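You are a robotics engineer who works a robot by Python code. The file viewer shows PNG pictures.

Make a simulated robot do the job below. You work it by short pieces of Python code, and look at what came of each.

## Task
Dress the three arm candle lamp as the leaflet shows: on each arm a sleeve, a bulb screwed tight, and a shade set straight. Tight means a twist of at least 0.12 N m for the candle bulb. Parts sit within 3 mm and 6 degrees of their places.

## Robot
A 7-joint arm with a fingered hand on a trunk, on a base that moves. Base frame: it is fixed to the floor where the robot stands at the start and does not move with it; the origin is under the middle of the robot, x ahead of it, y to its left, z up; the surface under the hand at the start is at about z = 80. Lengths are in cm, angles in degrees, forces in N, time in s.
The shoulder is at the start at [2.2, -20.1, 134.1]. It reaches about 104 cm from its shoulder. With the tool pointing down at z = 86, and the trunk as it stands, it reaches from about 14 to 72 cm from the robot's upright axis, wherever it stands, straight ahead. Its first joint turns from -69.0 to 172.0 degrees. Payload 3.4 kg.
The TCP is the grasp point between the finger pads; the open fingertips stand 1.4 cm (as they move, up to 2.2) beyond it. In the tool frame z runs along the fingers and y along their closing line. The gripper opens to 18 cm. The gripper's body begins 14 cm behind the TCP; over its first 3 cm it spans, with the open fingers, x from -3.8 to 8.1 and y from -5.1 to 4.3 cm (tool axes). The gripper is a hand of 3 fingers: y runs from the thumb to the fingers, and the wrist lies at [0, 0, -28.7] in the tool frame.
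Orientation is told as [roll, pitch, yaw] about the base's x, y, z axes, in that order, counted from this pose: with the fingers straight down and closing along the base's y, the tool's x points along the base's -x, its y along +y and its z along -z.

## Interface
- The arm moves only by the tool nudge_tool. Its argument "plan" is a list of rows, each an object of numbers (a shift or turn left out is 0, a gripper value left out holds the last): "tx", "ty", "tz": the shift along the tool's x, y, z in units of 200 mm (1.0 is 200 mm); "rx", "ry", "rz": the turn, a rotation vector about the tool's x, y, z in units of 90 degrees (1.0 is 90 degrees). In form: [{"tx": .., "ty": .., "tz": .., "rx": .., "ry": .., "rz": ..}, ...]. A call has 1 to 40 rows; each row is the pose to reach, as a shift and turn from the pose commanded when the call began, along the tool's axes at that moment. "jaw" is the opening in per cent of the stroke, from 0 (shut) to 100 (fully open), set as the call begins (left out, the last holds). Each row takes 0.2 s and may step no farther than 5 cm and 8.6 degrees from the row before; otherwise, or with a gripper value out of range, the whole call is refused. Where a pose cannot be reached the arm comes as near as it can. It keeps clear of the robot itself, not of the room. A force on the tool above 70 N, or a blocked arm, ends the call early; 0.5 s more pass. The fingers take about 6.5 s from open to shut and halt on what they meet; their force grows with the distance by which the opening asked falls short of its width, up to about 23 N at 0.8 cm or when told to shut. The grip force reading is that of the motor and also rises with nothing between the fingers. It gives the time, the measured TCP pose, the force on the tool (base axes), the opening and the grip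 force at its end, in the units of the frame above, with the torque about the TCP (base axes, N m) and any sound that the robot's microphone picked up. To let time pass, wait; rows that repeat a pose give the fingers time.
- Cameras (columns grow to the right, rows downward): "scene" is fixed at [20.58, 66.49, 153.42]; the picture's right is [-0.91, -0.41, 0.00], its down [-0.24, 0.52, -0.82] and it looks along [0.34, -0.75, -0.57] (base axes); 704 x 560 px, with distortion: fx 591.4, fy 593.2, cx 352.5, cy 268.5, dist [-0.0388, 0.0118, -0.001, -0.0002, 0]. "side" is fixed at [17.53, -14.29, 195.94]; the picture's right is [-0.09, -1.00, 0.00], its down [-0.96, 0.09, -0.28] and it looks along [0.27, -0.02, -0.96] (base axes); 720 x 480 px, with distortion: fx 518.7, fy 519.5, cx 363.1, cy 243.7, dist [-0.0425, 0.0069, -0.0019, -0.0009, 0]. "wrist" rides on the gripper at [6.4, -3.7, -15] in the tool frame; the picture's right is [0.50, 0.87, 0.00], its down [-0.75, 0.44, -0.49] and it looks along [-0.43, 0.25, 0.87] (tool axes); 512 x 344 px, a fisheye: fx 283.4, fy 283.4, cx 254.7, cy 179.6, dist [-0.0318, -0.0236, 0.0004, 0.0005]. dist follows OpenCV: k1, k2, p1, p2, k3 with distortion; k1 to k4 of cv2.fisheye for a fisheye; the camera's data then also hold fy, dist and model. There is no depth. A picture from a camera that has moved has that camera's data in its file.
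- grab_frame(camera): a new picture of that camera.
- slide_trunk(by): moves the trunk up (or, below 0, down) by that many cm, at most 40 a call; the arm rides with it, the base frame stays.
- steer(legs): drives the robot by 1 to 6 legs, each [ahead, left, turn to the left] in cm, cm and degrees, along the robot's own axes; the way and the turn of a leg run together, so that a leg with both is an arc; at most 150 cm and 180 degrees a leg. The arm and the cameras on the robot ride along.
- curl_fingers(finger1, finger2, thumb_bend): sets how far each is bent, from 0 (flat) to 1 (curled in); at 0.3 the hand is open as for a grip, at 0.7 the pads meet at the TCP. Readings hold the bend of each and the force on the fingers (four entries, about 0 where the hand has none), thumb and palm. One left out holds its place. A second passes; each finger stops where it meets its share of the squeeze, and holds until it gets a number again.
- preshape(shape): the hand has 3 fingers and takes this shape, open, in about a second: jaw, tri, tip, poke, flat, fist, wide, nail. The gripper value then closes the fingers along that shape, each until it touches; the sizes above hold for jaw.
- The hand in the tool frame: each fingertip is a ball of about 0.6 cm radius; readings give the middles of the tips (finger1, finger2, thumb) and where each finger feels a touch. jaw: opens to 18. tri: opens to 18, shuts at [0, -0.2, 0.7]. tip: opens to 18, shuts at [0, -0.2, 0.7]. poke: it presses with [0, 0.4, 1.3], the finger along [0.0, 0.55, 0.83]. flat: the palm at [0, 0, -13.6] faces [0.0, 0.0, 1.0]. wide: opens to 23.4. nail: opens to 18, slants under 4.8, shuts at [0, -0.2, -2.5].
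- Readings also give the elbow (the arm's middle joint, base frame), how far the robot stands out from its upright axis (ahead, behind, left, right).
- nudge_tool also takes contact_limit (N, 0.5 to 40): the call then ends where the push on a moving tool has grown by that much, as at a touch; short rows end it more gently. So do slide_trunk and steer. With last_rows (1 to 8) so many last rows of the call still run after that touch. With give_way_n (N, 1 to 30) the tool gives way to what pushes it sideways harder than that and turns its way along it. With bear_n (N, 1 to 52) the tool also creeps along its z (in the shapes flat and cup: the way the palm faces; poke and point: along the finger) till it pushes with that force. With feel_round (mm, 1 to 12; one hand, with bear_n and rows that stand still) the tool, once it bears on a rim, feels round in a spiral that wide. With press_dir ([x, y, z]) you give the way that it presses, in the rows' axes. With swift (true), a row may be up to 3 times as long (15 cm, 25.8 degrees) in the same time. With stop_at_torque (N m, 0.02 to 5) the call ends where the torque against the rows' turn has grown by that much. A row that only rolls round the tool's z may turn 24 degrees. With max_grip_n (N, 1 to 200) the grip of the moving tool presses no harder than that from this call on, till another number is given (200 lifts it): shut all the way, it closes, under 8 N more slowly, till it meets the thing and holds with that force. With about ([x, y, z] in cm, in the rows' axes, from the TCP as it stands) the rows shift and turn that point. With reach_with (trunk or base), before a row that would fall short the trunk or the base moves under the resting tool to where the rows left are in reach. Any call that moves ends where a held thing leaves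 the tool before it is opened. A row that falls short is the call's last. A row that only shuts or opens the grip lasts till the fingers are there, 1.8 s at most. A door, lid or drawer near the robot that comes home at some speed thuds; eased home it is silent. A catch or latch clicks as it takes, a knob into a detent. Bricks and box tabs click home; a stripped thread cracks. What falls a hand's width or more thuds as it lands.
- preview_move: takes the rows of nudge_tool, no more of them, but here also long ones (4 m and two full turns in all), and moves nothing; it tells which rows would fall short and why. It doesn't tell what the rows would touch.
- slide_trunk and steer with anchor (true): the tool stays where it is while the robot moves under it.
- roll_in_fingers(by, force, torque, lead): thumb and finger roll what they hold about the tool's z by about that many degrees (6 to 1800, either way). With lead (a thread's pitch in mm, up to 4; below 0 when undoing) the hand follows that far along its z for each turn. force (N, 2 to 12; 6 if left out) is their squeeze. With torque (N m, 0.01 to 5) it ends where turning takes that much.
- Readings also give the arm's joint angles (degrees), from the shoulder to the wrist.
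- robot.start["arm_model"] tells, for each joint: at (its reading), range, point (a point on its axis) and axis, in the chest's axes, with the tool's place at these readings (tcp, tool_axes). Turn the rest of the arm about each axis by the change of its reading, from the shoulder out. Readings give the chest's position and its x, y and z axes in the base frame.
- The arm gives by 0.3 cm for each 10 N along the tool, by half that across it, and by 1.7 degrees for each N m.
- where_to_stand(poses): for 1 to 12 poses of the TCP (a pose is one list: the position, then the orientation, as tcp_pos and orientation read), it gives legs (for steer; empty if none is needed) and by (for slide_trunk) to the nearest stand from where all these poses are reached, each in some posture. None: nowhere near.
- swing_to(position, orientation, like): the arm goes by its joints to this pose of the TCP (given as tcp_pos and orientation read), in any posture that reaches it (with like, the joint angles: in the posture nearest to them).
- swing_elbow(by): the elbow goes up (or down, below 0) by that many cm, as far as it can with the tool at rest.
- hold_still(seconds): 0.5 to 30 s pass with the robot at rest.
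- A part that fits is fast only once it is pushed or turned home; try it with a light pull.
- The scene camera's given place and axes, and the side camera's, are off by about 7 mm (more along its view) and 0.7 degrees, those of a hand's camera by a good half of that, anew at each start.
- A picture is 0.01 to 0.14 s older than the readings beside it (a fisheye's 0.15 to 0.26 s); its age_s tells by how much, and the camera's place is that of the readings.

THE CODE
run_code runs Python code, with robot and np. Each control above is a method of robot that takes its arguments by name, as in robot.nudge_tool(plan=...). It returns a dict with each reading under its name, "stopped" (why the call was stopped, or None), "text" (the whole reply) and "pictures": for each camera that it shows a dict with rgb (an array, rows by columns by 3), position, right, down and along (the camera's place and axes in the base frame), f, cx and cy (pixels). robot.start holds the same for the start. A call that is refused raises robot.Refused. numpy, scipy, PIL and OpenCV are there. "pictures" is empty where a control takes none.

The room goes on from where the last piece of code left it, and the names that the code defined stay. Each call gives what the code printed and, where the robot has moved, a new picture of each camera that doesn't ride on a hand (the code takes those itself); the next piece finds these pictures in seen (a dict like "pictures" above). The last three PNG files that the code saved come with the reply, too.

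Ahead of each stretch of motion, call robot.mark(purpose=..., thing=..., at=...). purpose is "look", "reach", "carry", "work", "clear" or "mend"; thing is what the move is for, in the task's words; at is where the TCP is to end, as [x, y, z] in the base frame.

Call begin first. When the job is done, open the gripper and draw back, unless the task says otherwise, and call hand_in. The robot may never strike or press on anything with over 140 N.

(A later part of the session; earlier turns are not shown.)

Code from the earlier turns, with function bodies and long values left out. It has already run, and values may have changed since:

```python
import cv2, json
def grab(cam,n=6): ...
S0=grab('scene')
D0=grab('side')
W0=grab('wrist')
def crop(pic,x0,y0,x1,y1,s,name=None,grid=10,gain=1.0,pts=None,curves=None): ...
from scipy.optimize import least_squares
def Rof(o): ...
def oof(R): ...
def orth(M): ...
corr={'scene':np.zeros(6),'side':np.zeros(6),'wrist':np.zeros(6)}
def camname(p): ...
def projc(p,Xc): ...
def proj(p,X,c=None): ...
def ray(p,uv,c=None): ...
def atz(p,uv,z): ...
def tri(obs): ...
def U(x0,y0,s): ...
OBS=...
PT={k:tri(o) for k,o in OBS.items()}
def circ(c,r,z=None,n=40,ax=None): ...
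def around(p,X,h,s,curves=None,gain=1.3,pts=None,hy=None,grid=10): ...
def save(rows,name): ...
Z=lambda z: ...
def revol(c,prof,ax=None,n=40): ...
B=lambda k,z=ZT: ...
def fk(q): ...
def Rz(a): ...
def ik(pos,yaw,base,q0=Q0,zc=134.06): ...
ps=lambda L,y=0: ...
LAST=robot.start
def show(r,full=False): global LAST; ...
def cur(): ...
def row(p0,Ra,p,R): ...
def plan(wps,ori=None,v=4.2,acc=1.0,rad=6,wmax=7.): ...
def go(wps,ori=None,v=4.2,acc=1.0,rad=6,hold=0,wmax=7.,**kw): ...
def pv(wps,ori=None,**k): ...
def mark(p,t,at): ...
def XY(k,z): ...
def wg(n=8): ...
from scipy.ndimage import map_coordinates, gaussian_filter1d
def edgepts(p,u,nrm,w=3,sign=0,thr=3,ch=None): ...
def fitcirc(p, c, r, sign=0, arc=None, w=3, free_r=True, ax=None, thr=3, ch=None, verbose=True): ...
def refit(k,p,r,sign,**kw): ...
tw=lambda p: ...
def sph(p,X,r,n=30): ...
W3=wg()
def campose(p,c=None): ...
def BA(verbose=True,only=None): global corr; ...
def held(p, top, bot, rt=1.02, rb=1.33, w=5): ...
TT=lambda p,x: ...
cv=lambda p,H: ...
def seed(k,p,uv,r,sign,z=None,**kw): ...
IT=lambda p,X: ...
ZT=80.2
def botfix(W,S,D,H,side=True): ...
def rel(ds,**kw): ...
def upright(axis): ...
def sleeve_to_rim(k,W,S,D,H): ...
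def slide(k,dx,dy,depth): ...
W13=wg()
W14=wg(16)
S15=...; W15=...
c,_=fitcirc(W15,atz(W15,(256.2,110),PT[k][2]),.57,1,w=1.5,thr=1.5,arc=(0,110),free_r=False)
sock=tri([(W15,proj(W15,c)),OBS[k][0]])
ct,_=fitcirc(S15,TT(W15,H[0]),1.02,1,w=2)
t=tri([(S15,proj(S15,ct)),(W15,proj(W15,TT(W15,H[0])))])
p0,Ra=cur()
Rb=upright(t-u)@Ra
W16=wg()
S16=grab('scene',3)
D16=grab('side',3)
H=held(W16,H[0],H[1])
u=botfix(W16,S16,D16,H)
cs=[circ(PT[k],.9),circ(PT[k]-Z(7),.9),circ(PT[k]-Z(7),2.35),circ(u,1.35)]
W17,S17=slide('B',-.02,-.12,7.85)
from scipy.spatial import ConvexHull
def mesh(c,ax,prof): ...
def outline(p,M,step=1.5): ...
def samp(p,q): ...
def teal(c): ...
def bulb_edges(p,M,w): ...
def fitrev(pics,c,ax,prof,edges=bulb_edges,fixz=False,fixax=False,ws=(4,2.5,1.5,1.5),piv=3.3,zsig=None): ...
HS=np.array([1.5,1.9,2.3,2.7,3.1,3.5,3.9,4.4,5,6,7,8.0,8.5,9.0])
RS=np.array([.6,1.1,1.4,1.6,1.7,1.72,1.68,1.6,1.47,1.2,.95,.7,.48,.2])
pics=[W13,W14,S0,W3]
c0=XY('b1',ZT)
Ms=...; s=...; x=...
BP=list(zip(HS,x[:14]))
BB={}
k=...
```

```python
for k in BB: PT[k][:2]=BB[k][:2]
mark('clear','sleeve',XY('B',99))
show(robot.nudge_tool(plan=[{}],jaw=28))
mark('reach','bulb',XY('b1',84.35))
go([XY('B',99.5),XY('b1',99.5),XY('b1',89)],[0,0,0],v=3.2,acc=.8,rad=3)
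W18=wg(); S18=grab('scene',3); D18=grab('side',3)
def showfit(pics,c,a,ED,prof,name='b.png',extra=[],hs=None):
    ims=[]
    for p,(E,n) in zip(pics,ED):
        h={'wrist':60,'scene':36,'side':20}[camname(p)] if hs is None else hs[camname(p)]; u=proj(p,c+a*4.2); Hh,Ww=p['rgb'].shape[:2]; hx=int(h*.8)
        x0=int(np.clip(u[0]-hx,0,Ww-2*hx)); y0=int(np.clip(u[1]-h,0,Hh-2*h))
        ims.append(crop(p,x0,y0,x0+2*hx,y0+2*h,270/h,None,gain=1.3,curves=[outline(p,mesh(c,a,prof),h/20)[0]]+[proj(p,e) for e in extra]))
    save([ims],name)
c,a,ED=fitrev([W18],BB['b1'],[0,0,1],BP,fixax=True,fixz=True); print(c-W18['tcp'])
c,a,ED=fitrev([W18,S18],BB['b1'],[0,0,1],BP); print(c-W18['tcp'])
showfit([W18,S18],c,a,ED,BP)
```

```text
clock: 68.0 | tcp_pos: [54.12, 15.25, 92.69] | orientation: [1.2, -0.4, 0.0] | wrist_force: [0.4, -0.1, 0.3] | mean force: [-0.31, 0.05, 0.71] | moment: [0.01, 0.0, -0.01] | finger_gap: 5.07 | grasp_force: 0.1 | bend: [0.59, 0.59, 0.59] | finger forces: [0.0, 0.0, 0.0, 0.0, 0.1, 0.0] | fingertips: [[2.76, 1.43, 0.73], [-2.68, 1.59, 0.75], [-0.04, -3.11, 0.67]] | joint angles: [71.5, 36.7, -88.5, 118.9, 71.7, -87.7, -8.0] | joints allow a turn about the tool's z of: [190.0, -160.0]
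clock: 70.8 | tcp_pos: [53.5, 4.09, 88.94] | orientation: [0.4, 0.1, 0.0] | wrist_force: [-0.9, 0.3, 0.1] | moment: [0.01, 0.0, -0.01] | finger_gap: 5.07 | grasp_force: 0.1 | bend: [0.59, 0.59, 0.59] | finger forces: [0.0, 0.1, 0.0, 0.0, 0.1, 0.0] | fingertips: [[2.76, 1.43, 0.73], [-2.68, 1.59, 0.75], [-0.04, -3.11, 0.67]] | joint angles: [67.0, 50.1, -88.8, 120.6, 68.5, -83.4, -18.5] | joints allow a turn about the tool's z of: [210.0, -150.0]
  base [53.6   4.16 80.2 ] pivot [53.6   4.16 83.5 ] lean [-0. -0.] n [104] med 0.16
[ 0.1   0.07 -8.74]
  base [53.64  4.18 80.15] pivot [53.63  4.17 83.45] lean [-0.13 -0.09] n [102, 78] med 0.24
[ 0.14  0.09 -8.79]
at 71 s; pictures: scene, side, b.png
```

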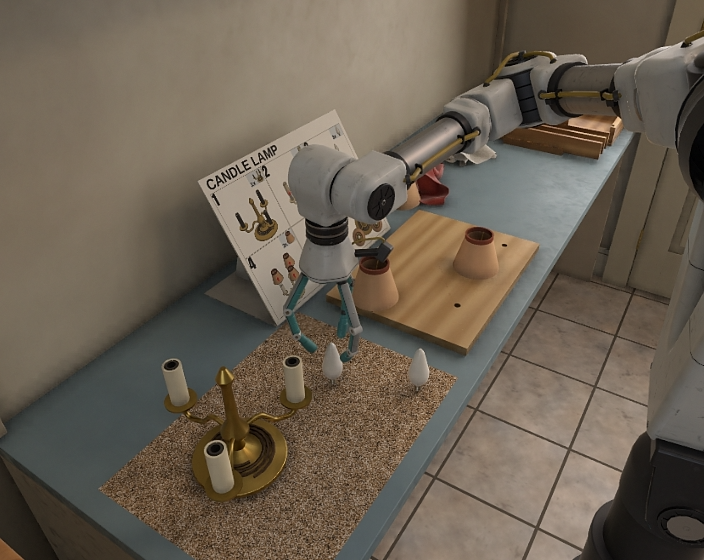

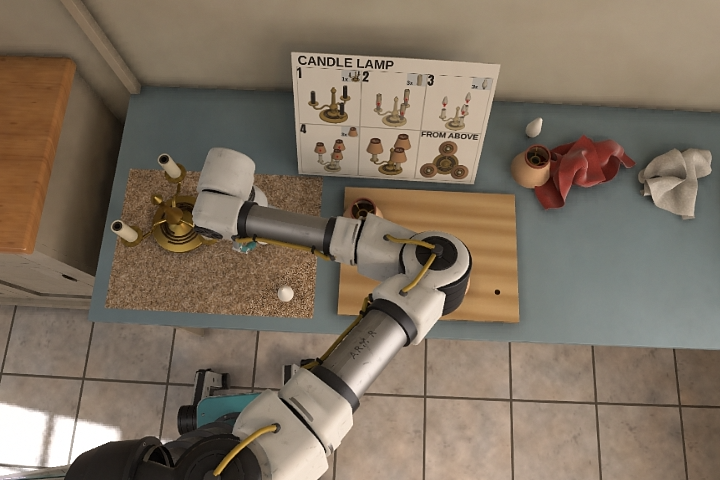

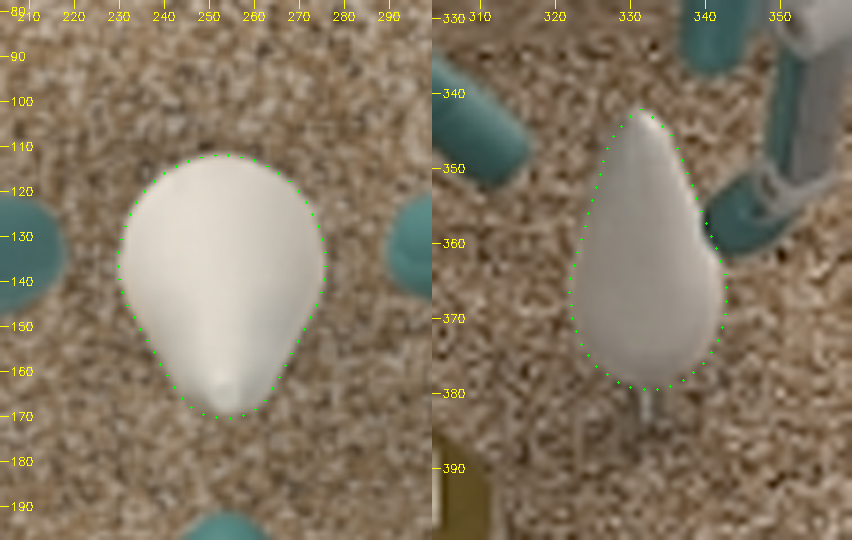

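```python
p0,_=cur()
go([[p0[0]+.1,p0[1],84.3]],[0.1,0,0],v=1.4,acc=.5,jaw=24)
W19=wg(); c,a,ED=fitrev([W19],BB['b1'],[0,0,1],BP,fixax=True,fixz=True); off=c-W19['tcp']; print(off)
if np.hypot(off[0]-.02,off[1]-.07)<.16:
    show(robot.nudge_tool(plan=[{},{},{}],jaw=0,max_grip_n=7))
    W20=wg(); S20=grab('scene',3); c,a,ED=fitrev([W20,S20],c,[0,0,1],BP,ws=(6,4,2.5,1.5,1.5)); print(IT(W20,c),W20['R'].T@a)
    showfit([W20,S20],c,a,ED,BP)
```

```text
clock: 72.4 | tcp_pos: [53.58, 4.08, 84.36] | orientation: [0.0, 0.1, -0.1] | wrist_force: [-0.3, 0.2, 0.0] | moment: [-0.01, -0.02, 0.01] | finger_gap: 4.37 | grasp_force: 0.2 | bend: [0.6, 0.6, 0.6] | finger forces: [0.0, 0.0, 0.0, 0.0, 0.1, 0.0] | fingertips: [[2.49, 1.4, 0.71], [-2.42, 1.32, 0.69], [-0.02, -2.73, 0.74]] | joint angles: [63.2, 48.4, -90.8, 116.6, 64.0, -79.9, -19.4] | joints allow a turn about the tool's z of: [220.0, -160.0]
  base [53.62  4.18 80.2 ] pivot [53.62  4.18 83.5 ] lean [-0.  0.] n [131] med 0.46
[ 0.04  0.1  -4.16]
clock: 73.7 | tcp_pos: [53.58, 4.08, 84.34] | orientation: [0.0, 0.1, -0.1] | wrist_force: [-0.3, 0.7, 0.1] | mean force: [-0.14, -0.03, 0.24] | moment: [-0.01, -0.04, 0.04] | finger_gap: 3.21 | grasp_force: 4.8 | bend: [0.64, 0.63, 0.63] | finger forces: [4.5, 4.1, 0.1, 0.0, 4.3, 0.0] | fingertips: [[1.82, 0.96, 0.69], [-1.87, 1.04, 0.62], [-0.07, -2.1, 0.66]] | touch: [[1.43, 0.78, 0.77], [-1.58, 0.86, 0.68], [-0.13, -1.62, 0.6]] | joint angles: [63.2, 48.4, -90.8, 116.6, 63.9, -79.9, -19.4] | joints allow a turn about the tool's z of: [220.0, -160.0]
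  base [53.73  4.15 80.23] pivot [53.69  4.13 83.53] lean [-0.67 -0.33] n [109, 49] med 0.19
[-0.15  0.07  4.11] [ 0.01 -0.01 -1.  ]
at 74 s; pictures: scene, side, b.png
```

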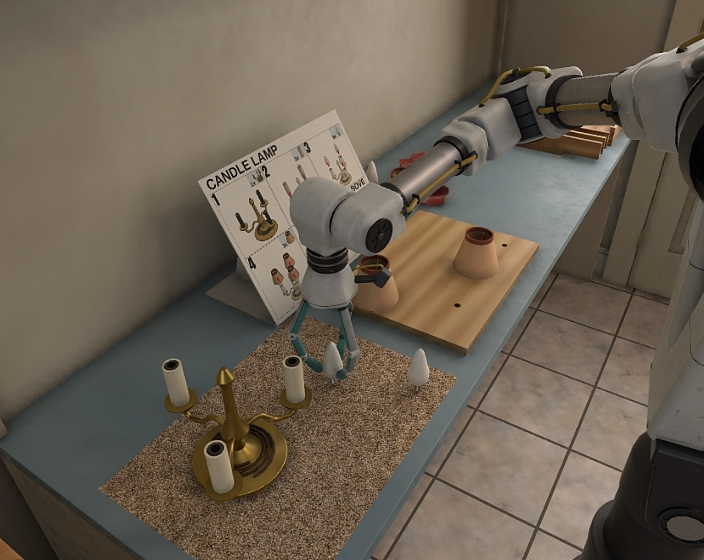

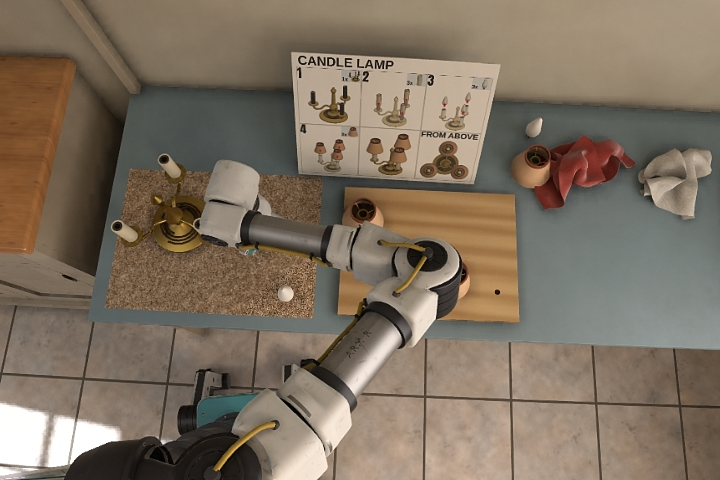

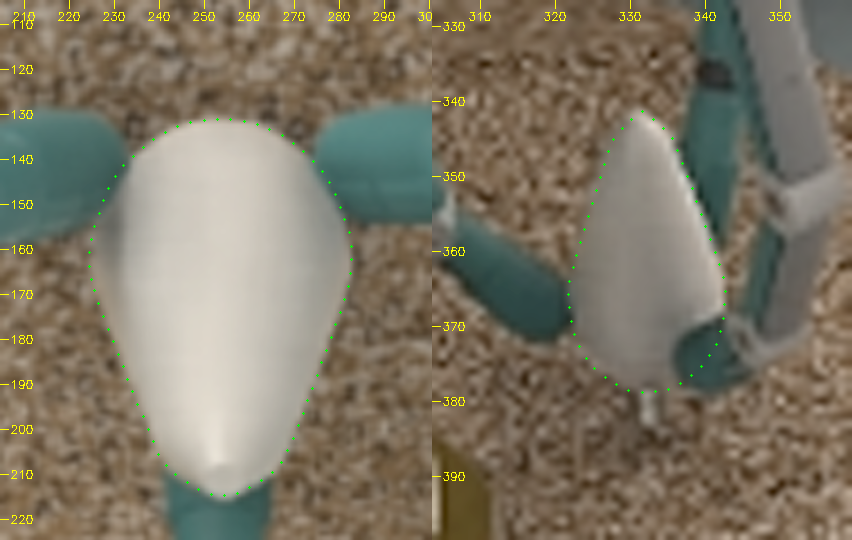

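```python
HB=(IT(W20,c),W20['R'].T@a)
mark('carry','bulb',XY('C',98.3))
p0,_=cur()
wps=[[p0[0],p0[1],105.5],XY('C',106),XY('C',102.6)]
pv(wps,[0,0,160],v=3.6,acc=.9,wmax=8.3)
go(wps,[0,0,160],v=3.6,acc=.9,wmax=8.3)
def look_bulb(HB,k,name='b.png',side=False):
    W=wg(); S=grab('scene',3); D=grab('side',3); pics=[W,S]+([D] if side else [])
    c,a,ED=fitrev(pics,TT(W,HB[0]),W['R']@HB[1],BP,ws=(5,3,2,1.5,1.5)); HB=(IT(W,c),W['R'].T@a); print('  in tool',HB[0],np.degrees(HB[1][:2]),' from socket',c-PT[k])
    showfit([W,S,D],c,a,ED+[ED[0]],BP,name,extra=[circ(PT[k],.58),circ(c,.55,ax=a)]); return W,S,D,c,a,HB
W21,S21,D21,c,a,HB=look_bulb(HB,'C')
cw,_=fitcirc(W21,PT['C'],.58,1,w=2,thr=1.5,arc=(0,130)); print(cw-PT['C'])
```

```text
every row is in reach
fingertips at the last pose, as now bent (base frame): [[56.6, 30.8, 101.7], [53.1, 31.9, 101.7], [56.0, 34.3, 101.8]]
clock: 78.9 | tcp_pos: [55.3, 32.29, 102.35] | orientation: [0.1, 0.0, 159.9] | wrist_force: [-0.6, 0.4, -0.3] | moment: [0.01, 0.01, 0.01] | finger_gap: 3.18 | grasp_force: 6.9 | bend: [0.64, 0.63, 0.63] | finger forces: [5.8, 5.9, 0.1, 0.0, 5.7, 0.0] | fingertips: [[1.82, 0.96, 0.69], [-1.87, 1.04, 0.62], [-0.07, -2.1, 0.66]] | touch: [[1.32, 0.84, 0.71], [-1.6, 0.82, 0.66], [-0.11, -1.63, 0.55]] | joint angles: [85.0, 12.1, -88.4, 104.2, 85.0, -91.9, -158.1] | joints allow a turn about the tool's z of: [330.0, -10.0]
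  base [55.07 32.38 98.52] pivot [ 55.1   32.38 101.82] lean [ 0.47 -0.05] n [82, 96] med 0.22
  in tool [-0.25 -0.01  3.83] [ 0.46 -0.02]  from socket [-0.15  0.19  3.86]
  fit wrist [54.99 32.36 94.66] r 0.570 n 52 / 52 rms 0.10
[-0.23  0.17  0.  ]
at 79 s; pictures: scene, side, b.png
```

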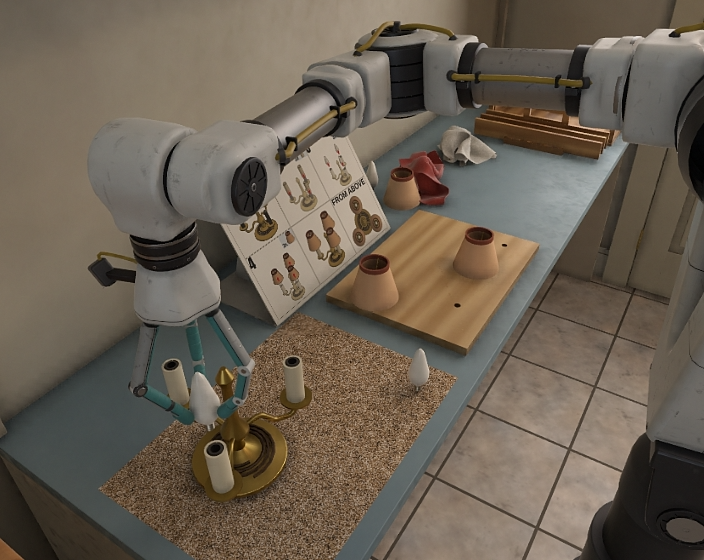

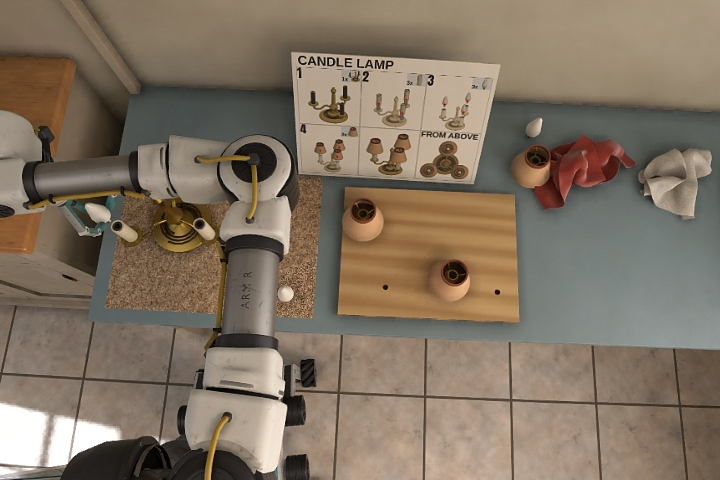

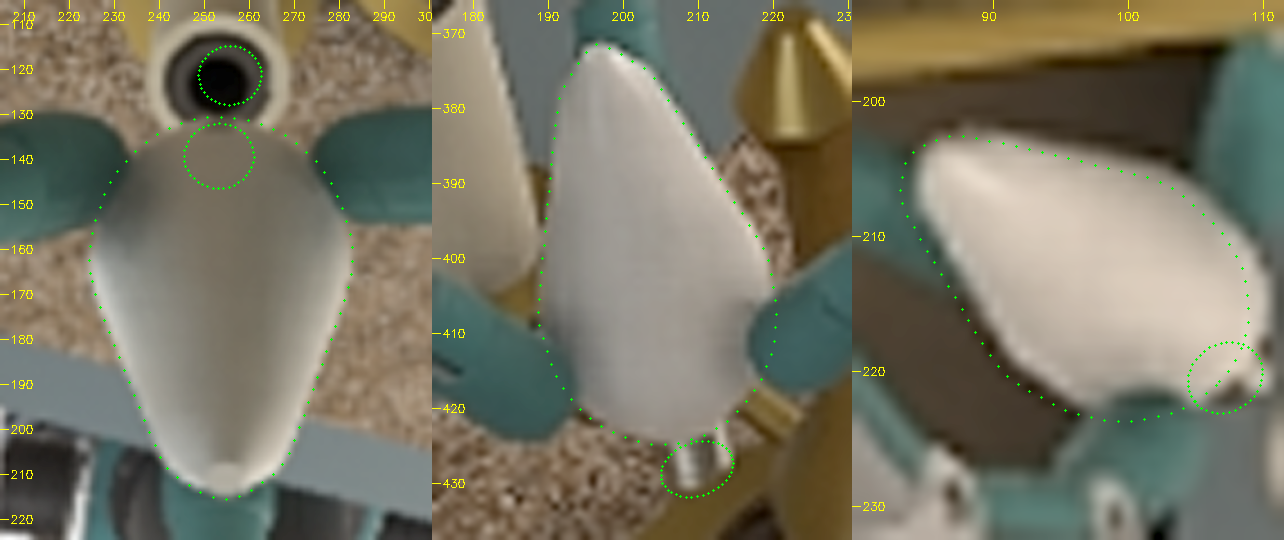

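```python
OBS['C'].append((W21,proj(W21,cw)))
BA(only=['A','B','C']); print(corr[id(W21)])
for pics in([W21,S21],[S21,D21],[W21,S21,D21]):
    c1,a1,ED=fitrev(pics,c,a,BP); print(c1-PT['C'],IT(W21,c1))
showfit(pics,c1,a1,ED,BP,extra=[circ(PT['C'],.58),circ(c1,.55,ax=a1)])
```

```text
cost 33.8 [array([ 0.15,  0.93,  0.43, -0.05, -0.6 ,  0.57]), array([ 0.36, -0.27,  0.66,  0.03,  0.26,  0.13]), array([-0.12,  0.2 ,  0.11,  0.25,  0.62,  0.03])] sdw [0.05 0.05 0.07 0.11 0.11 0.1 ]
pose deltas [array([-0.04,  0.01,  0.  , -0.01, -0.05, -0.01]), array([-0.02, -0.06, -0.02,  0.13, -0.01,  0.06]), array([ 0.01, -0.04, -0.01,  0.04,  0.01,  0.  ]), array([ 0.  ,  0.01,  0.  , -0.02,  0.02, -0.  ])]
A [69.26 22.81 94.7 ] [0.06 0.05 0.1 ] [[0.1, -0.1], [-0.1, 0.1], [0.1, 0.1], [-0.0, 0.0]]
B [54.06 15.29 94.72] [0.05 0.05 0.09] [[0.0, 0.1], [0.0, -0.1], [-0.1, -0.1], [0.0, 0.0]]
C [55.15 32.22 94.72] [0.04 0.05 0.09] [[0.0, 0.0], [0.0, -0.1], [0.0, -0.0], [0.0, 0.0], [0.1, -0.0], [0.1, -0.1]]
[ 0.07 -0.05 -0.01  0.08  0.1   0.02]
  base [55.15 32.25 98.45] pivot [ 55.17  32.25 101.75] lean [0.28 0.03] n [81, 95] med 0.13
[0.   0.03 3.73] [-0.13  0.08  3.9 ]
  base [55.16 32.23 98.43] pivot [ 55.17  32.24 101.73] lean [0.22 0.11] n [95, 52] med 0.11
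[0.01 0.01 3.71] [-0.11  0.09  3.92]
  base [55.15 32.24 98.44] pivot [ 55.17  32.25 101.74] lean [0.21 0.08] n [80, 95, 53] med 0.13
[0.01 0.02 3.72] [-0.12  0.09  3.91]
at 79 s; pictures: b.png
```

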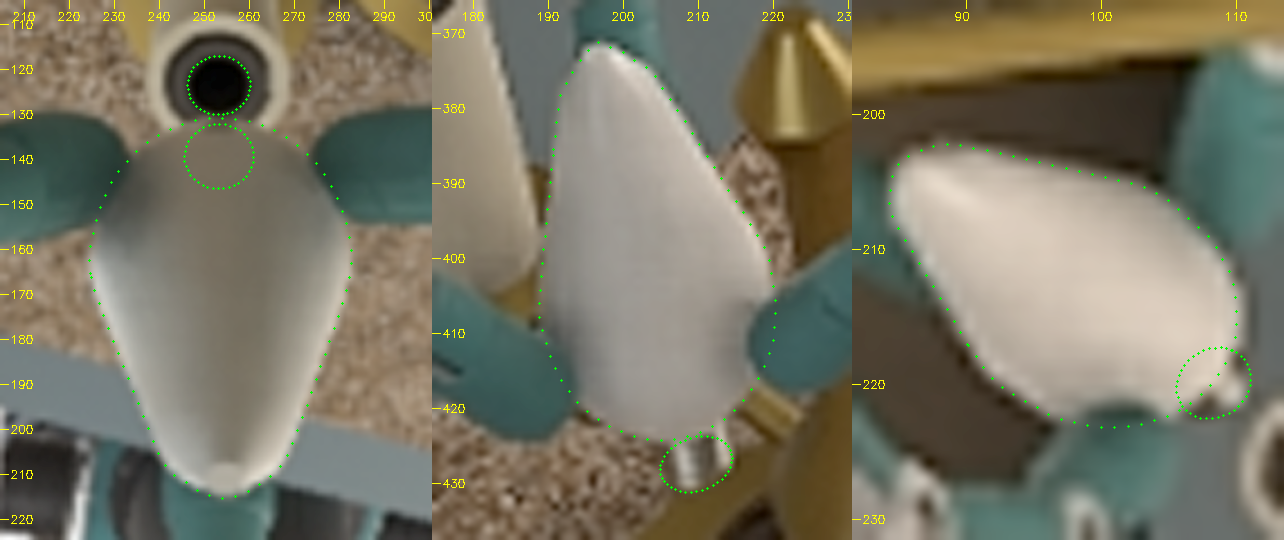

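```python
HB=(IT(W21,c1),W21['R'].T@a1)
def look2(HB,k,name='b.png'):
    W=wg(); S=grab('scene',3); D=grab('side',3)
    c,a,ED=fitrev([S,D],TT(W,HB[0]),W['R']@HB[1],BP,ws=(3,2,1.5,1.5)); print('  in tool',IT(W,c),' from socket',c-PT[k])
    showfit([W,S,D],c,a,ED+[ED[0]],BP,name,extra=[circ(PT[k],.58),circ(c,.55,ax=a)]); return W,S,D,c,a
p0,_=cur(); go([p0-[0,0,3.3]],None,v=1.2,acc=.5)
W22,S22,D22,c,a=look2(HB,'C','a.png'); d=c-PT['C']
if np.hypot(*d[:2])<.25:
    rel([[-d[0],-d[1],-z] for z in np.arange(.1,1.75,.14)],contact_limit=2.5)
    W23,S23,D23,c,a=look2(HB,'C')
```

```text
clock: 80.2 | tcp_pos: [55.19, 32.43, 99.06] | orientation: [0.1, -0.1, 159.9] | wrist_force: [-0.3, -0.1, 0.3] | moment: [0.01, 0.06, -0.02] | finger_gap: 3.18 | grasp_force: 7.0 | bend: [0.64, 0.63, 0.63] | finger forces: [5.8, 5.9, 0.0, 0.0, 5.7, 0.0] | fingertips: [[1.82, 0.96, 0.69], [-1.87, 1.04, 0.62], [-0.07, -2.1, 0.66]] | touch: [[1.45, 0.84, 0.69], [-1.57, 0.81, 0.62], [-0.07, -1.71, 0.62]] | joint angles: [82.5, 11.9, -90.5, 103.4, 82.0, -89.9, -158.5] | joints allow a turn about the tool's z of: [340.0, -10.0]
  base [55.1  32.32 95.21] pivot [55.14 32.32 98.51] lean [0.63 0.08] n [91, 49] med 0.12
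  in tool [-0.04  0.13  3.85]  from socket [-0.04  0.1   0.48]
clock: 82.7 | tcp_pos: [55.22, 32.16, 97.98] | orientation: [0.1, -0.1, 160.0] | wrist_force: [-2.4, -0.8, 0.0] | moment: [0.03, 0.01, 0.0] | finger_gap: 3.08 | grasp_force: 5.5 | bend: [0.64, 0.63, 0.63] | finger forces: [5.0, 5.3, 0.1, 0.0, 4.1, 0.0] | fingertips: [[1.66, 1.04, 0.69], [-1.98, 0.98, 0.76], [-0.01, -2.1, 0.7]] | touch: [[1.27, 0.77, 0.7], [-1.67, 0.8, 0.67], [-0.13, -1.72, 0.6]] | joint angles: [81.6, 12.0, -91.2, 103.0, 81.0, -89.2, -158.9] | joints allow a turn about the tool's z of: [340.0, -10.0] | stopped in row 10: the force on the tool changed by as much as was asked; the commanded pose now lies on the row's line, as far along as the tool got
  base [55.1  32.24 94.08] pivot [55.13 32.23 97.38] lean [ 0.37 -0.12] n [89, 50] med 0.12
  in tool [-0.13 -0.04  3.9 ]  from socket [-0.04  0.02 -0.64]
at 83 s; pictures: scene, side, a.png, b.png
```

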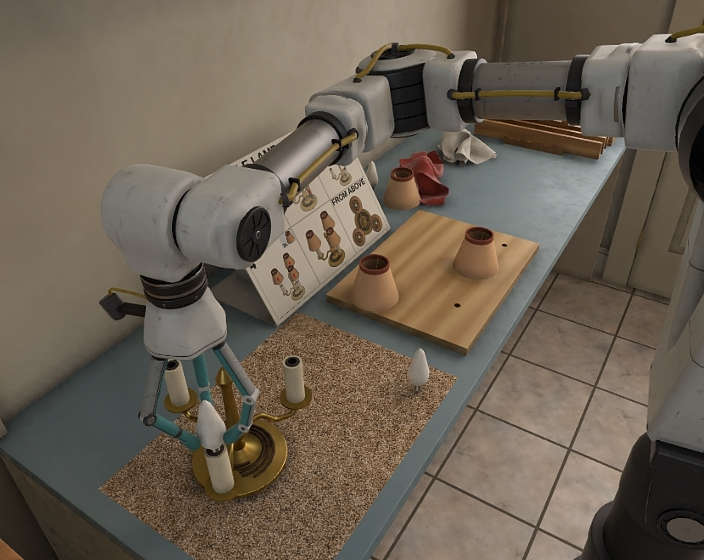

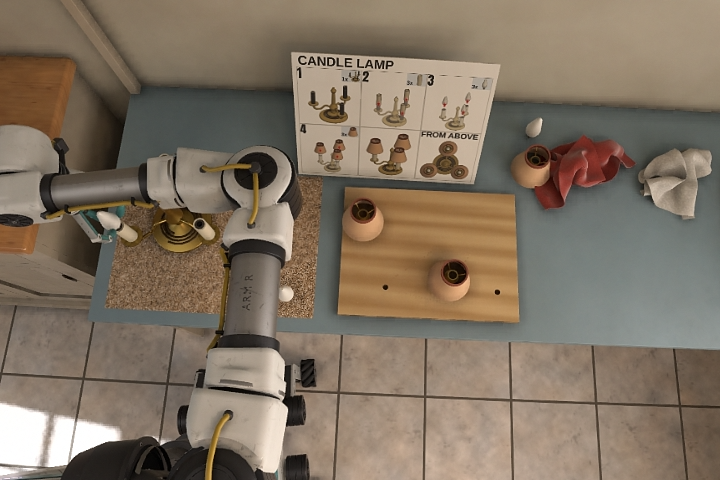

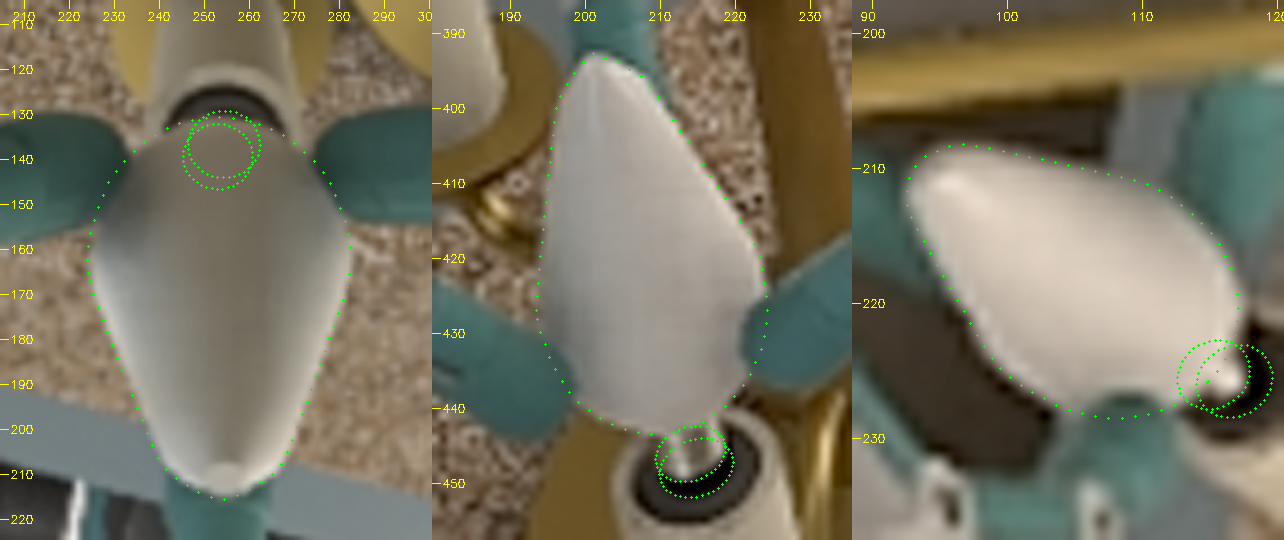

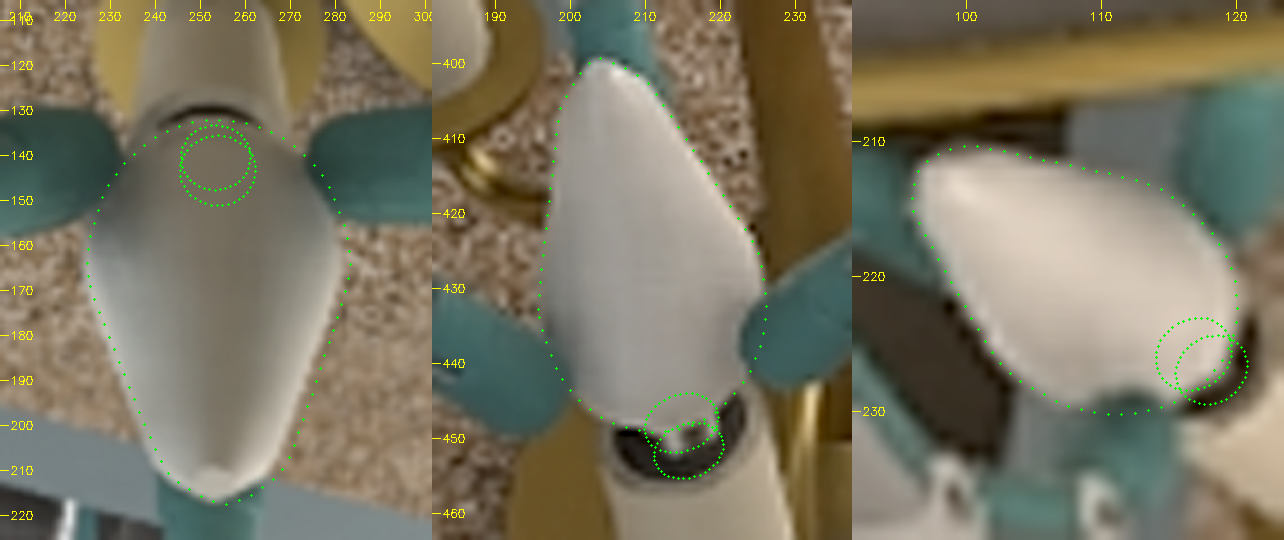

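```python
def twist(deg,step=14,shift=(0,0,0),hold=2,**kw):
    p0,Ra=cur(); b=row(p0,Ra,p0+np.array(shift,float),Ra); b={k:b[k] for k in('tx','ty','tz')}
    for n in range(1,40):
        st=np.array([min(i+1,n-i,3) for i in range(n)],float); st*=abs(deg)/st.sum()
        if st.max()<=step and st[0]<=8.4: break
    rows=[{**b,'rz':float(np.sign(deg)*x/90)} for x in np.cumsum(st)]; rows+=[rows[-1]]*min(hold,40-len(rows))
    return show(robot.nudge_tool(plan=rows,**kw))
mark('work','bulb',XY('C',97.3))
r=twist(325,14,shift=(-.08,0,0),bear_n=2.5,stop_at_torque=.1)
W24,S24,D24,c,a=look2(HB,'C')
def lampcheck(S,D=None):
    out=[]
    for p,q,boxes in[(S0,S,[(212,362,236,390),(278,395,314,425),(160,400,200,425),(255,455,292,495)])]:
        for x0,y0,x1,y1 in boxes:
            A=p['f32'][y0:y1,x0:x1]; Bq=q['f32'][y0:y1,x0:x1]; f=lambda I:np.clip((1-I[...,2]/(I[...,0]+1)-.45)*6,0,1).astype(np.float32)
            try: cc,M=cv2.findTransformECC(f(A),f(Bq),np.eye(2,3,dtype=np.float32),cv2.MOTION_TRANSLATION); out.append((np.round(M[:,2],1).tolist(),round(cc,2)))
            except Exception as e: out.append(None)
    print('lamp shift px',[(None if o is None else ([round(v,1) for v in o[0]],o[1])) for o in out])
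lampcheck(S24)
```

```text
clock: 88.5 | tcp_pos: [55.24, 32.21, 97.77] | orientation: [0.0, -0.1, -164.8] | wrist_force: [-0.6, 2.8, 2.1] | mean force: [-0.87, 1.78, 2.3] | moment: [0.05, 0.01, 0.07] | finger_gap: 3.17 | grasp_force: 6.8 | bend: [0.64, 0.63, 0.63] | finger forces: [6.1, 6.4, 0.0, 0.0, 7.5, 0.0] | fingertips: [[1.66, 1.04, 0.69], [-1.94, 0.97, 0.64], [-0.01, -2.1, 0.7]] | touch: [[1.3, 0.75, 0.7], [-1.58, 0.83, 0.71], [-0.03, -1.69, 0.7]] | joint angles: [54.3, 3.9, -62.6, 101.4, 55.2, -116.5, 154.8] | joints allow a turn about the tool's z of: [10.0, -330.0]
  base [55.11 32.29 93.87] pivot [55.12 32.27 97.17] lean [ 0.16 -0.42] n [73, 32] med 0.13
  in tool [-0.1  -0.11  3.9 ]  from socket [-0.04  0.07 -0.85]
lamp shift px [([0.1, 0.0], 0.99), ([-0.3, 0.9], 0.89), ([-1.0, -0.5], 0.23), ([-0.1, -0.1], 0.99)]
at 89 s; pictures: scene, side, b.png
```

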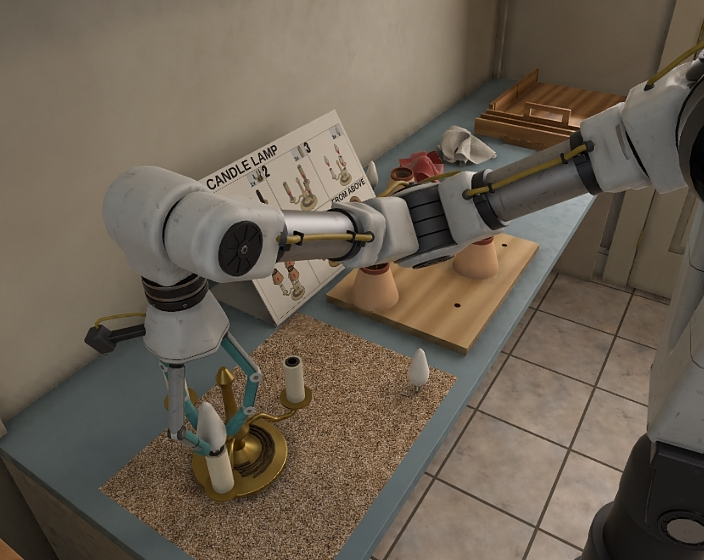

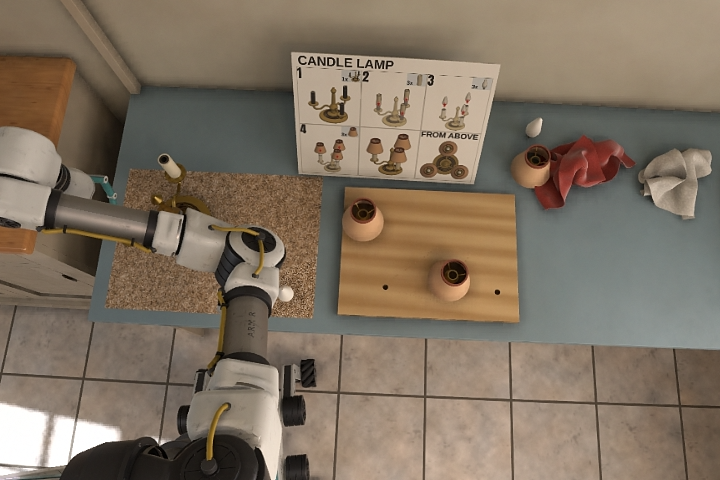

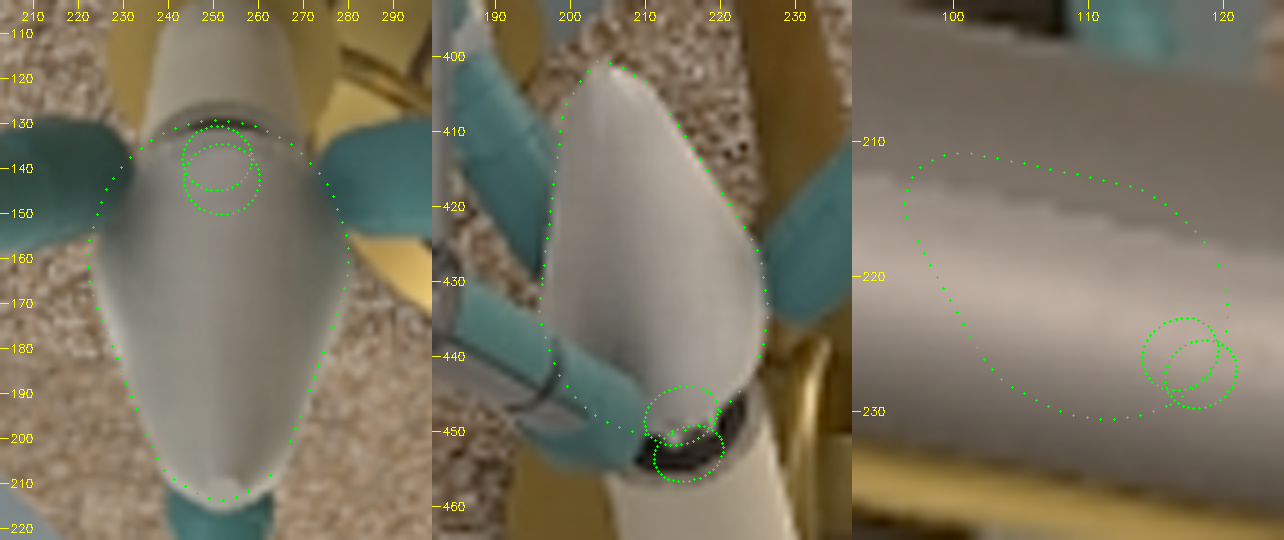

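```python
print(LAST['elbow'])
def windback(deg,shift=(0,0,0),jaw=23):
    p0,Ra=cur(); b=row(p0,Ra,p0+np.array(shift,float),Ra); b={k:b[k] for k in('tx','ty','tz')}
    for n in range(1,40):
        st=np.array([min(i+1,n-i,3) for i in range(n)],float); st*=abs(deg)/st.sum()
        if st.max()<=23.5 and st[0]<=8.4: break
    return show(robot.nudge_tool(plan=[{}]+[{**b,'rz':float(-x/90)} for x in np.cumsum(st)],jaw=jaw))
def depth(k,S,z0):
    # bulb on the socket's axis: only its height and sideways place are free
    x=np.array([0,0,z0])
    for w in(2.5,1.5,1.5):
        E,n=bulb_edges(S,mesh(PT[k]+x,None,BP),w)
        x=least_squares(lambda x:np.r_[(proj(S,mesh(PT[k]+x,None,BP))@n.T).max(0)-(E*n).sum(1),x[:2]*60],x,loss='cauchy',f_scale=.4).x
    print('  bulb foot from socket top',x,len(E)); return x[2]
depth('C',S23,-.6); depth('C',S24,-.85)
windback(300,(-.03,.03,0))
W25,S25,D25,c,a=look2(HB,'C'); depth('C',S25,-.85); print(LAST['elbow'])
cw,_,_=fitrev([W25],c,[0,0,1],BP,fixax=True,fixz=True); print(cw-W25['tcp'])
```

```text
[40.14, 1.87, 112.31]
  bulb foot from socket top [ 0.    0.   -0.65] 89
  bulb foot from socket top [-0.   -0.   -0.89] 72
clock: 93.1 | tcp_pos: [55.21, 32.29, 97.58] | orientation: [0.3, 0.1, 134.8] | wrist_force: [0.3, 0.0, -0.4] | moment: [0.01, 0.05, 0.04] | finger_gap: 4.18 | grasp_force: 0.1 | bend: [0.61, 0.61, 0.6] | finger forces: [0.0, 0.1, 0.1, 0.0, 0.1, 0.0] | fingertips: [[2.36, 1.41, 0.66], [-2.31, 1.42, 0.67], [0.02, -2.66, 0.62]] | joint angles: [82.8, 11.9, -93.1, 103.1, 81.7, -87.5, -133.3] | joints allow a turn about the tool's z of: [310.0, -30.0]
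  base [55.1  32.25 93.85] pivot [55.12 32.24 97.15] lean [ 0.3  -0.19] n [95, 62] med 0.10
  in tool [-0.06  0.08  3.73]  from socket [-0.04  0.03 -0.87]
  bulb foot from socket top [-0.    0.   -0.89] 95
[45.88, -3.19, 128.61]
  base [55.19 32.27 93.85] pivot [55.19 32.27 97.15] lean [-0.  0.] n [100] med 0.19
[-0.02 -0.02 -3.73]
at 93 s; pictures: scene, side, b.png
```

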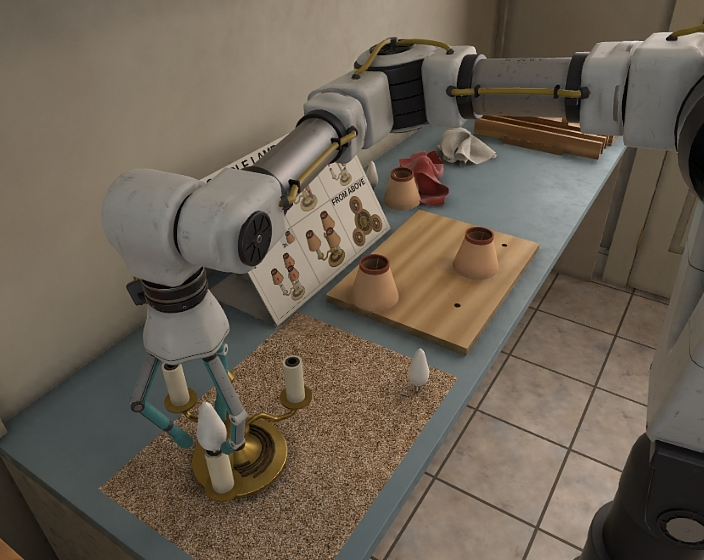

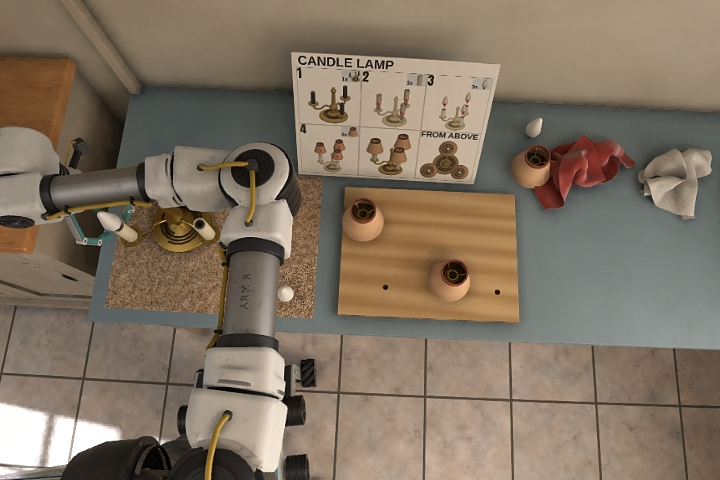

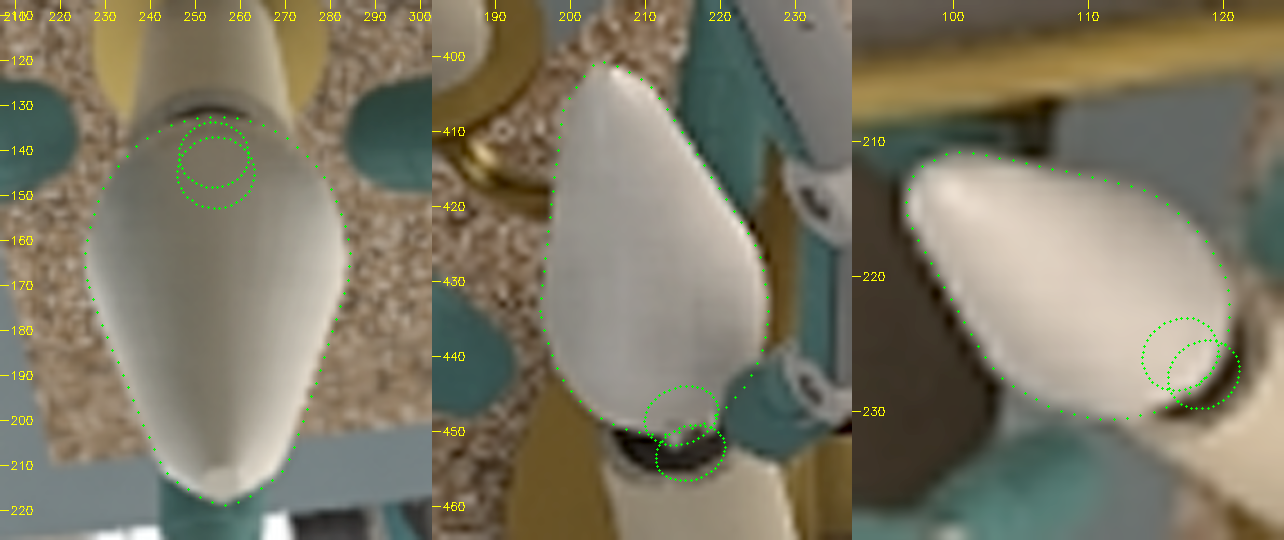

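```python
def grip(shift=(0,0,0),n=8):
    p0,Ra=cur(); b=row(p0,Ra,p0+np.array(shift,float),Ra)
    return show(robot.nudge_tool(plan=[b,b],jaw=0,max_grip_n=n))
grip((0,0,.3))
r=twist(270,14,bear_n=2,stop_at_torque=.1)
S26=grab('scene',3); depth('C',S26,-1.05); lampcheck(S26); print(LAST['elbow'])
```

```text
clock: 94.1 | tcp_pos: [55.21, 32.33, 97.89] | orientation: [0.3, 0.1, 134.8] | wrist_force: [-0.5, -0.3, 0.1] | moment: [-0.02, 0.03, 0.0] | finger_gap: 2.87 | grasp_force: 5.6 | bend: [0.63, 0.63, 0.64] | finger forces: [4.3, 4.7, 0.0, 0.1, 3.9, 0.0] | fingertips: [[1.85, 0.96, 0.83], [-1.95, 1.11, 0.61], [-0.05, -2.0, 0.7]] | touch: [[1.37, 0.92, 0.8], [-1.6, 0.87, 0.62], [-0.07, -1.55, 0.71]] | joint angles: [82.9, 11.9, -92.9, 103.1, 81.8, -87.6, -133.3] | joints allow a turn about the tool's z of: [310.0, -30.0]
clock: 99.1 | tcp_pos: [55.23, 32.28, 97.53] | orientation: [-0.2, -0.2, -135.2] | wrist_force: [-2.8, 2.9, 2.9] | mean force: [-2.27, 1.97, 2.06] | moment: [0.02, 0.01, 0.02] | finger_gap: 3.01 | grasp_force: 7.5 | bend: [0.64, 0.63, 0.63] | finger forces: [7.1, 7.5, 0.0, 0.1, 7.9, 0.0] | fingertips: [[1.76, 0.95, 0.75], [-1.95, 1.11, 0.61], [-0.05, -2.0, 0.7]] | touch: [[1.3, 0.86, 0.75], [-1.38, 0.91, 0.69], [-0.03, -1.63, 0.64]] | joint angles: [60.7, 7.3, -69.7, 101.7, 63.0, -109.9, 129.4] | joints allow a turn about the tool's z of: [40.0, -300.0]
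  bulb foot from socket top [-0.   -0.   -1.08] 60
lamp shift px [([-0.1, -0.0], 0.98), ([-0.3, 1.0], 0.89), ([0.9, 0.9], 0.71), ([-0.1, -0.1], 0.99)]
[42.59, -0.32, 115.84]
at 99 s; pictures: scene, side
```

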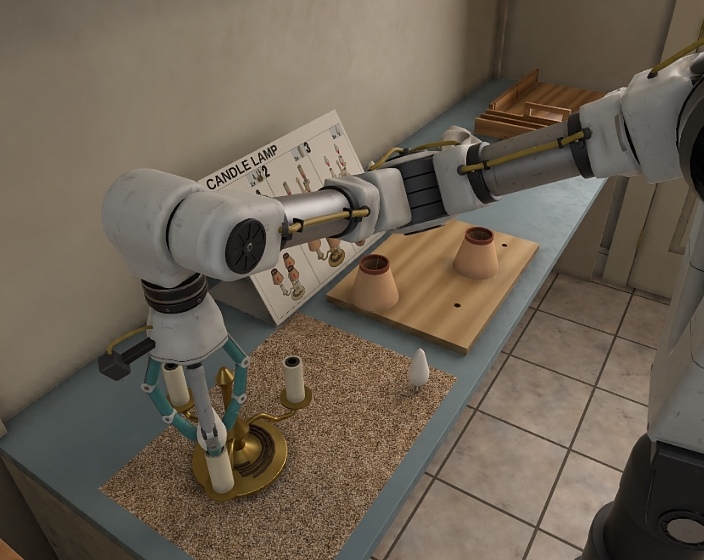

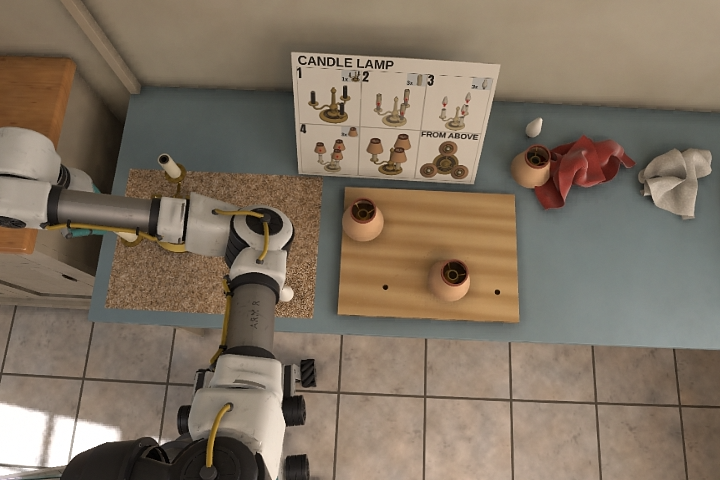

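```python
windback(270,(-.04,.03,.1))
grip()
r=twist(270,13,bear_n=2,stop_at_torque=.1)
S27=grab('scene',3); depth('C',S27,-1.25); lampcheck(S27); print(LAST['elbow'])
```

```text
clock: 103.9 | tcp_pos: [55.28, 32.22, 97.6] | orientation: [0.2, 0.0, 135.0] | wrist_force: [0.7, -0.4, 0.0] | moment: [0.0, 0.0, 0.01] | finger_gap: 4.12 | grasp_force: 0.1 | bend: [0.61, 0.61, 0.61] | finger forces: [0.0, 0.0, 0.0, 0.1, 0.0, 0.0] | fingertips: [[2.43, 1.23, 0.73], [-2.35, 1.22, 0.67], [0.07, -2.69, 0.65]] | joint angles: [83.0, 11.9, -93.4, 103.1, 82.0, -87.1, -133.4] | joints allow a turn about the tool's z of: [310.0, -30.0]
clock: 105.1 | tcp_pos: [55.27, 32.24, 97.57] | orientation: [0.2, 0.0, 134.7] | wrist_force: [-0.2, 0.5, -0.3] | mean force: [-0.09, 0.3, -0.08] | moment: [0.02, -0.02, 0.0] | finger_gap: 3.08 | grasp_force: 5.3 | bend: [0.64, 0.63, 0.63] | finger forces: [4.8, 5.5, 0.1, 0.0, 5.2, 0.0] | fingertips: [[1.78, 1.0, 0.66], [-1.86, 1.07, 0.65], [0.01, -2.08, 0.65]] | touch: [[1.54, 0.8, 0.75], [-1.49, 0.89, 0.68], [-0.02, -1.67, 0.66]] | joint angles: [83.0, 11.9, -93.4, 103.1, 81.9, -87.1, -133.3] | joints allow a turn about the tool's z of: [310.0, -30.0]
clock: 110.3 | tcp_pos: [55.1, 32.3, 97.12] | orientation: [0.2, 0.0, -134.9] | wrist_force: [-2.1, 0.6, 1.4] | mean force: [-2.06, -0.35, 2.16] | moment: [0.01, 0.05, 0.04] | finger_gap: 3.15 | grasp_force: 8.0 | bend: [0.64, 0.64, 0.63] | finger forces: [6.4, 7.7, 0.1, 0.0, 8.6, 0.1] | fingertips: [[1.78, 1.0, 0.66], [-1.88, 0.94, 0.64], [0.01, -2.08, 0.65]] | touch: [[1.49, 0.7, 0.65], [-1.53, 0.76, 0.67], [0.08, -1.66, 0.64]] | joint angles: [60.8, 7.6, -70.3, 102.0, 62.7, -109.3, 129.2] | joints allow a turn about the tool's z of: [40.0, -300.0]
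  bulb foot from socket top [ 0.    0.   -1.26] 57
lamp shift px [([-0.1, -0.0], 0.98), ([-0.3, 1.0], 0.89), ([1.0, 0.8], 0.71), ([-0.1, -0.0], 0.99)]
[42.21, -0.28, 115.87]
at 110 s; pictures: scene, side
```

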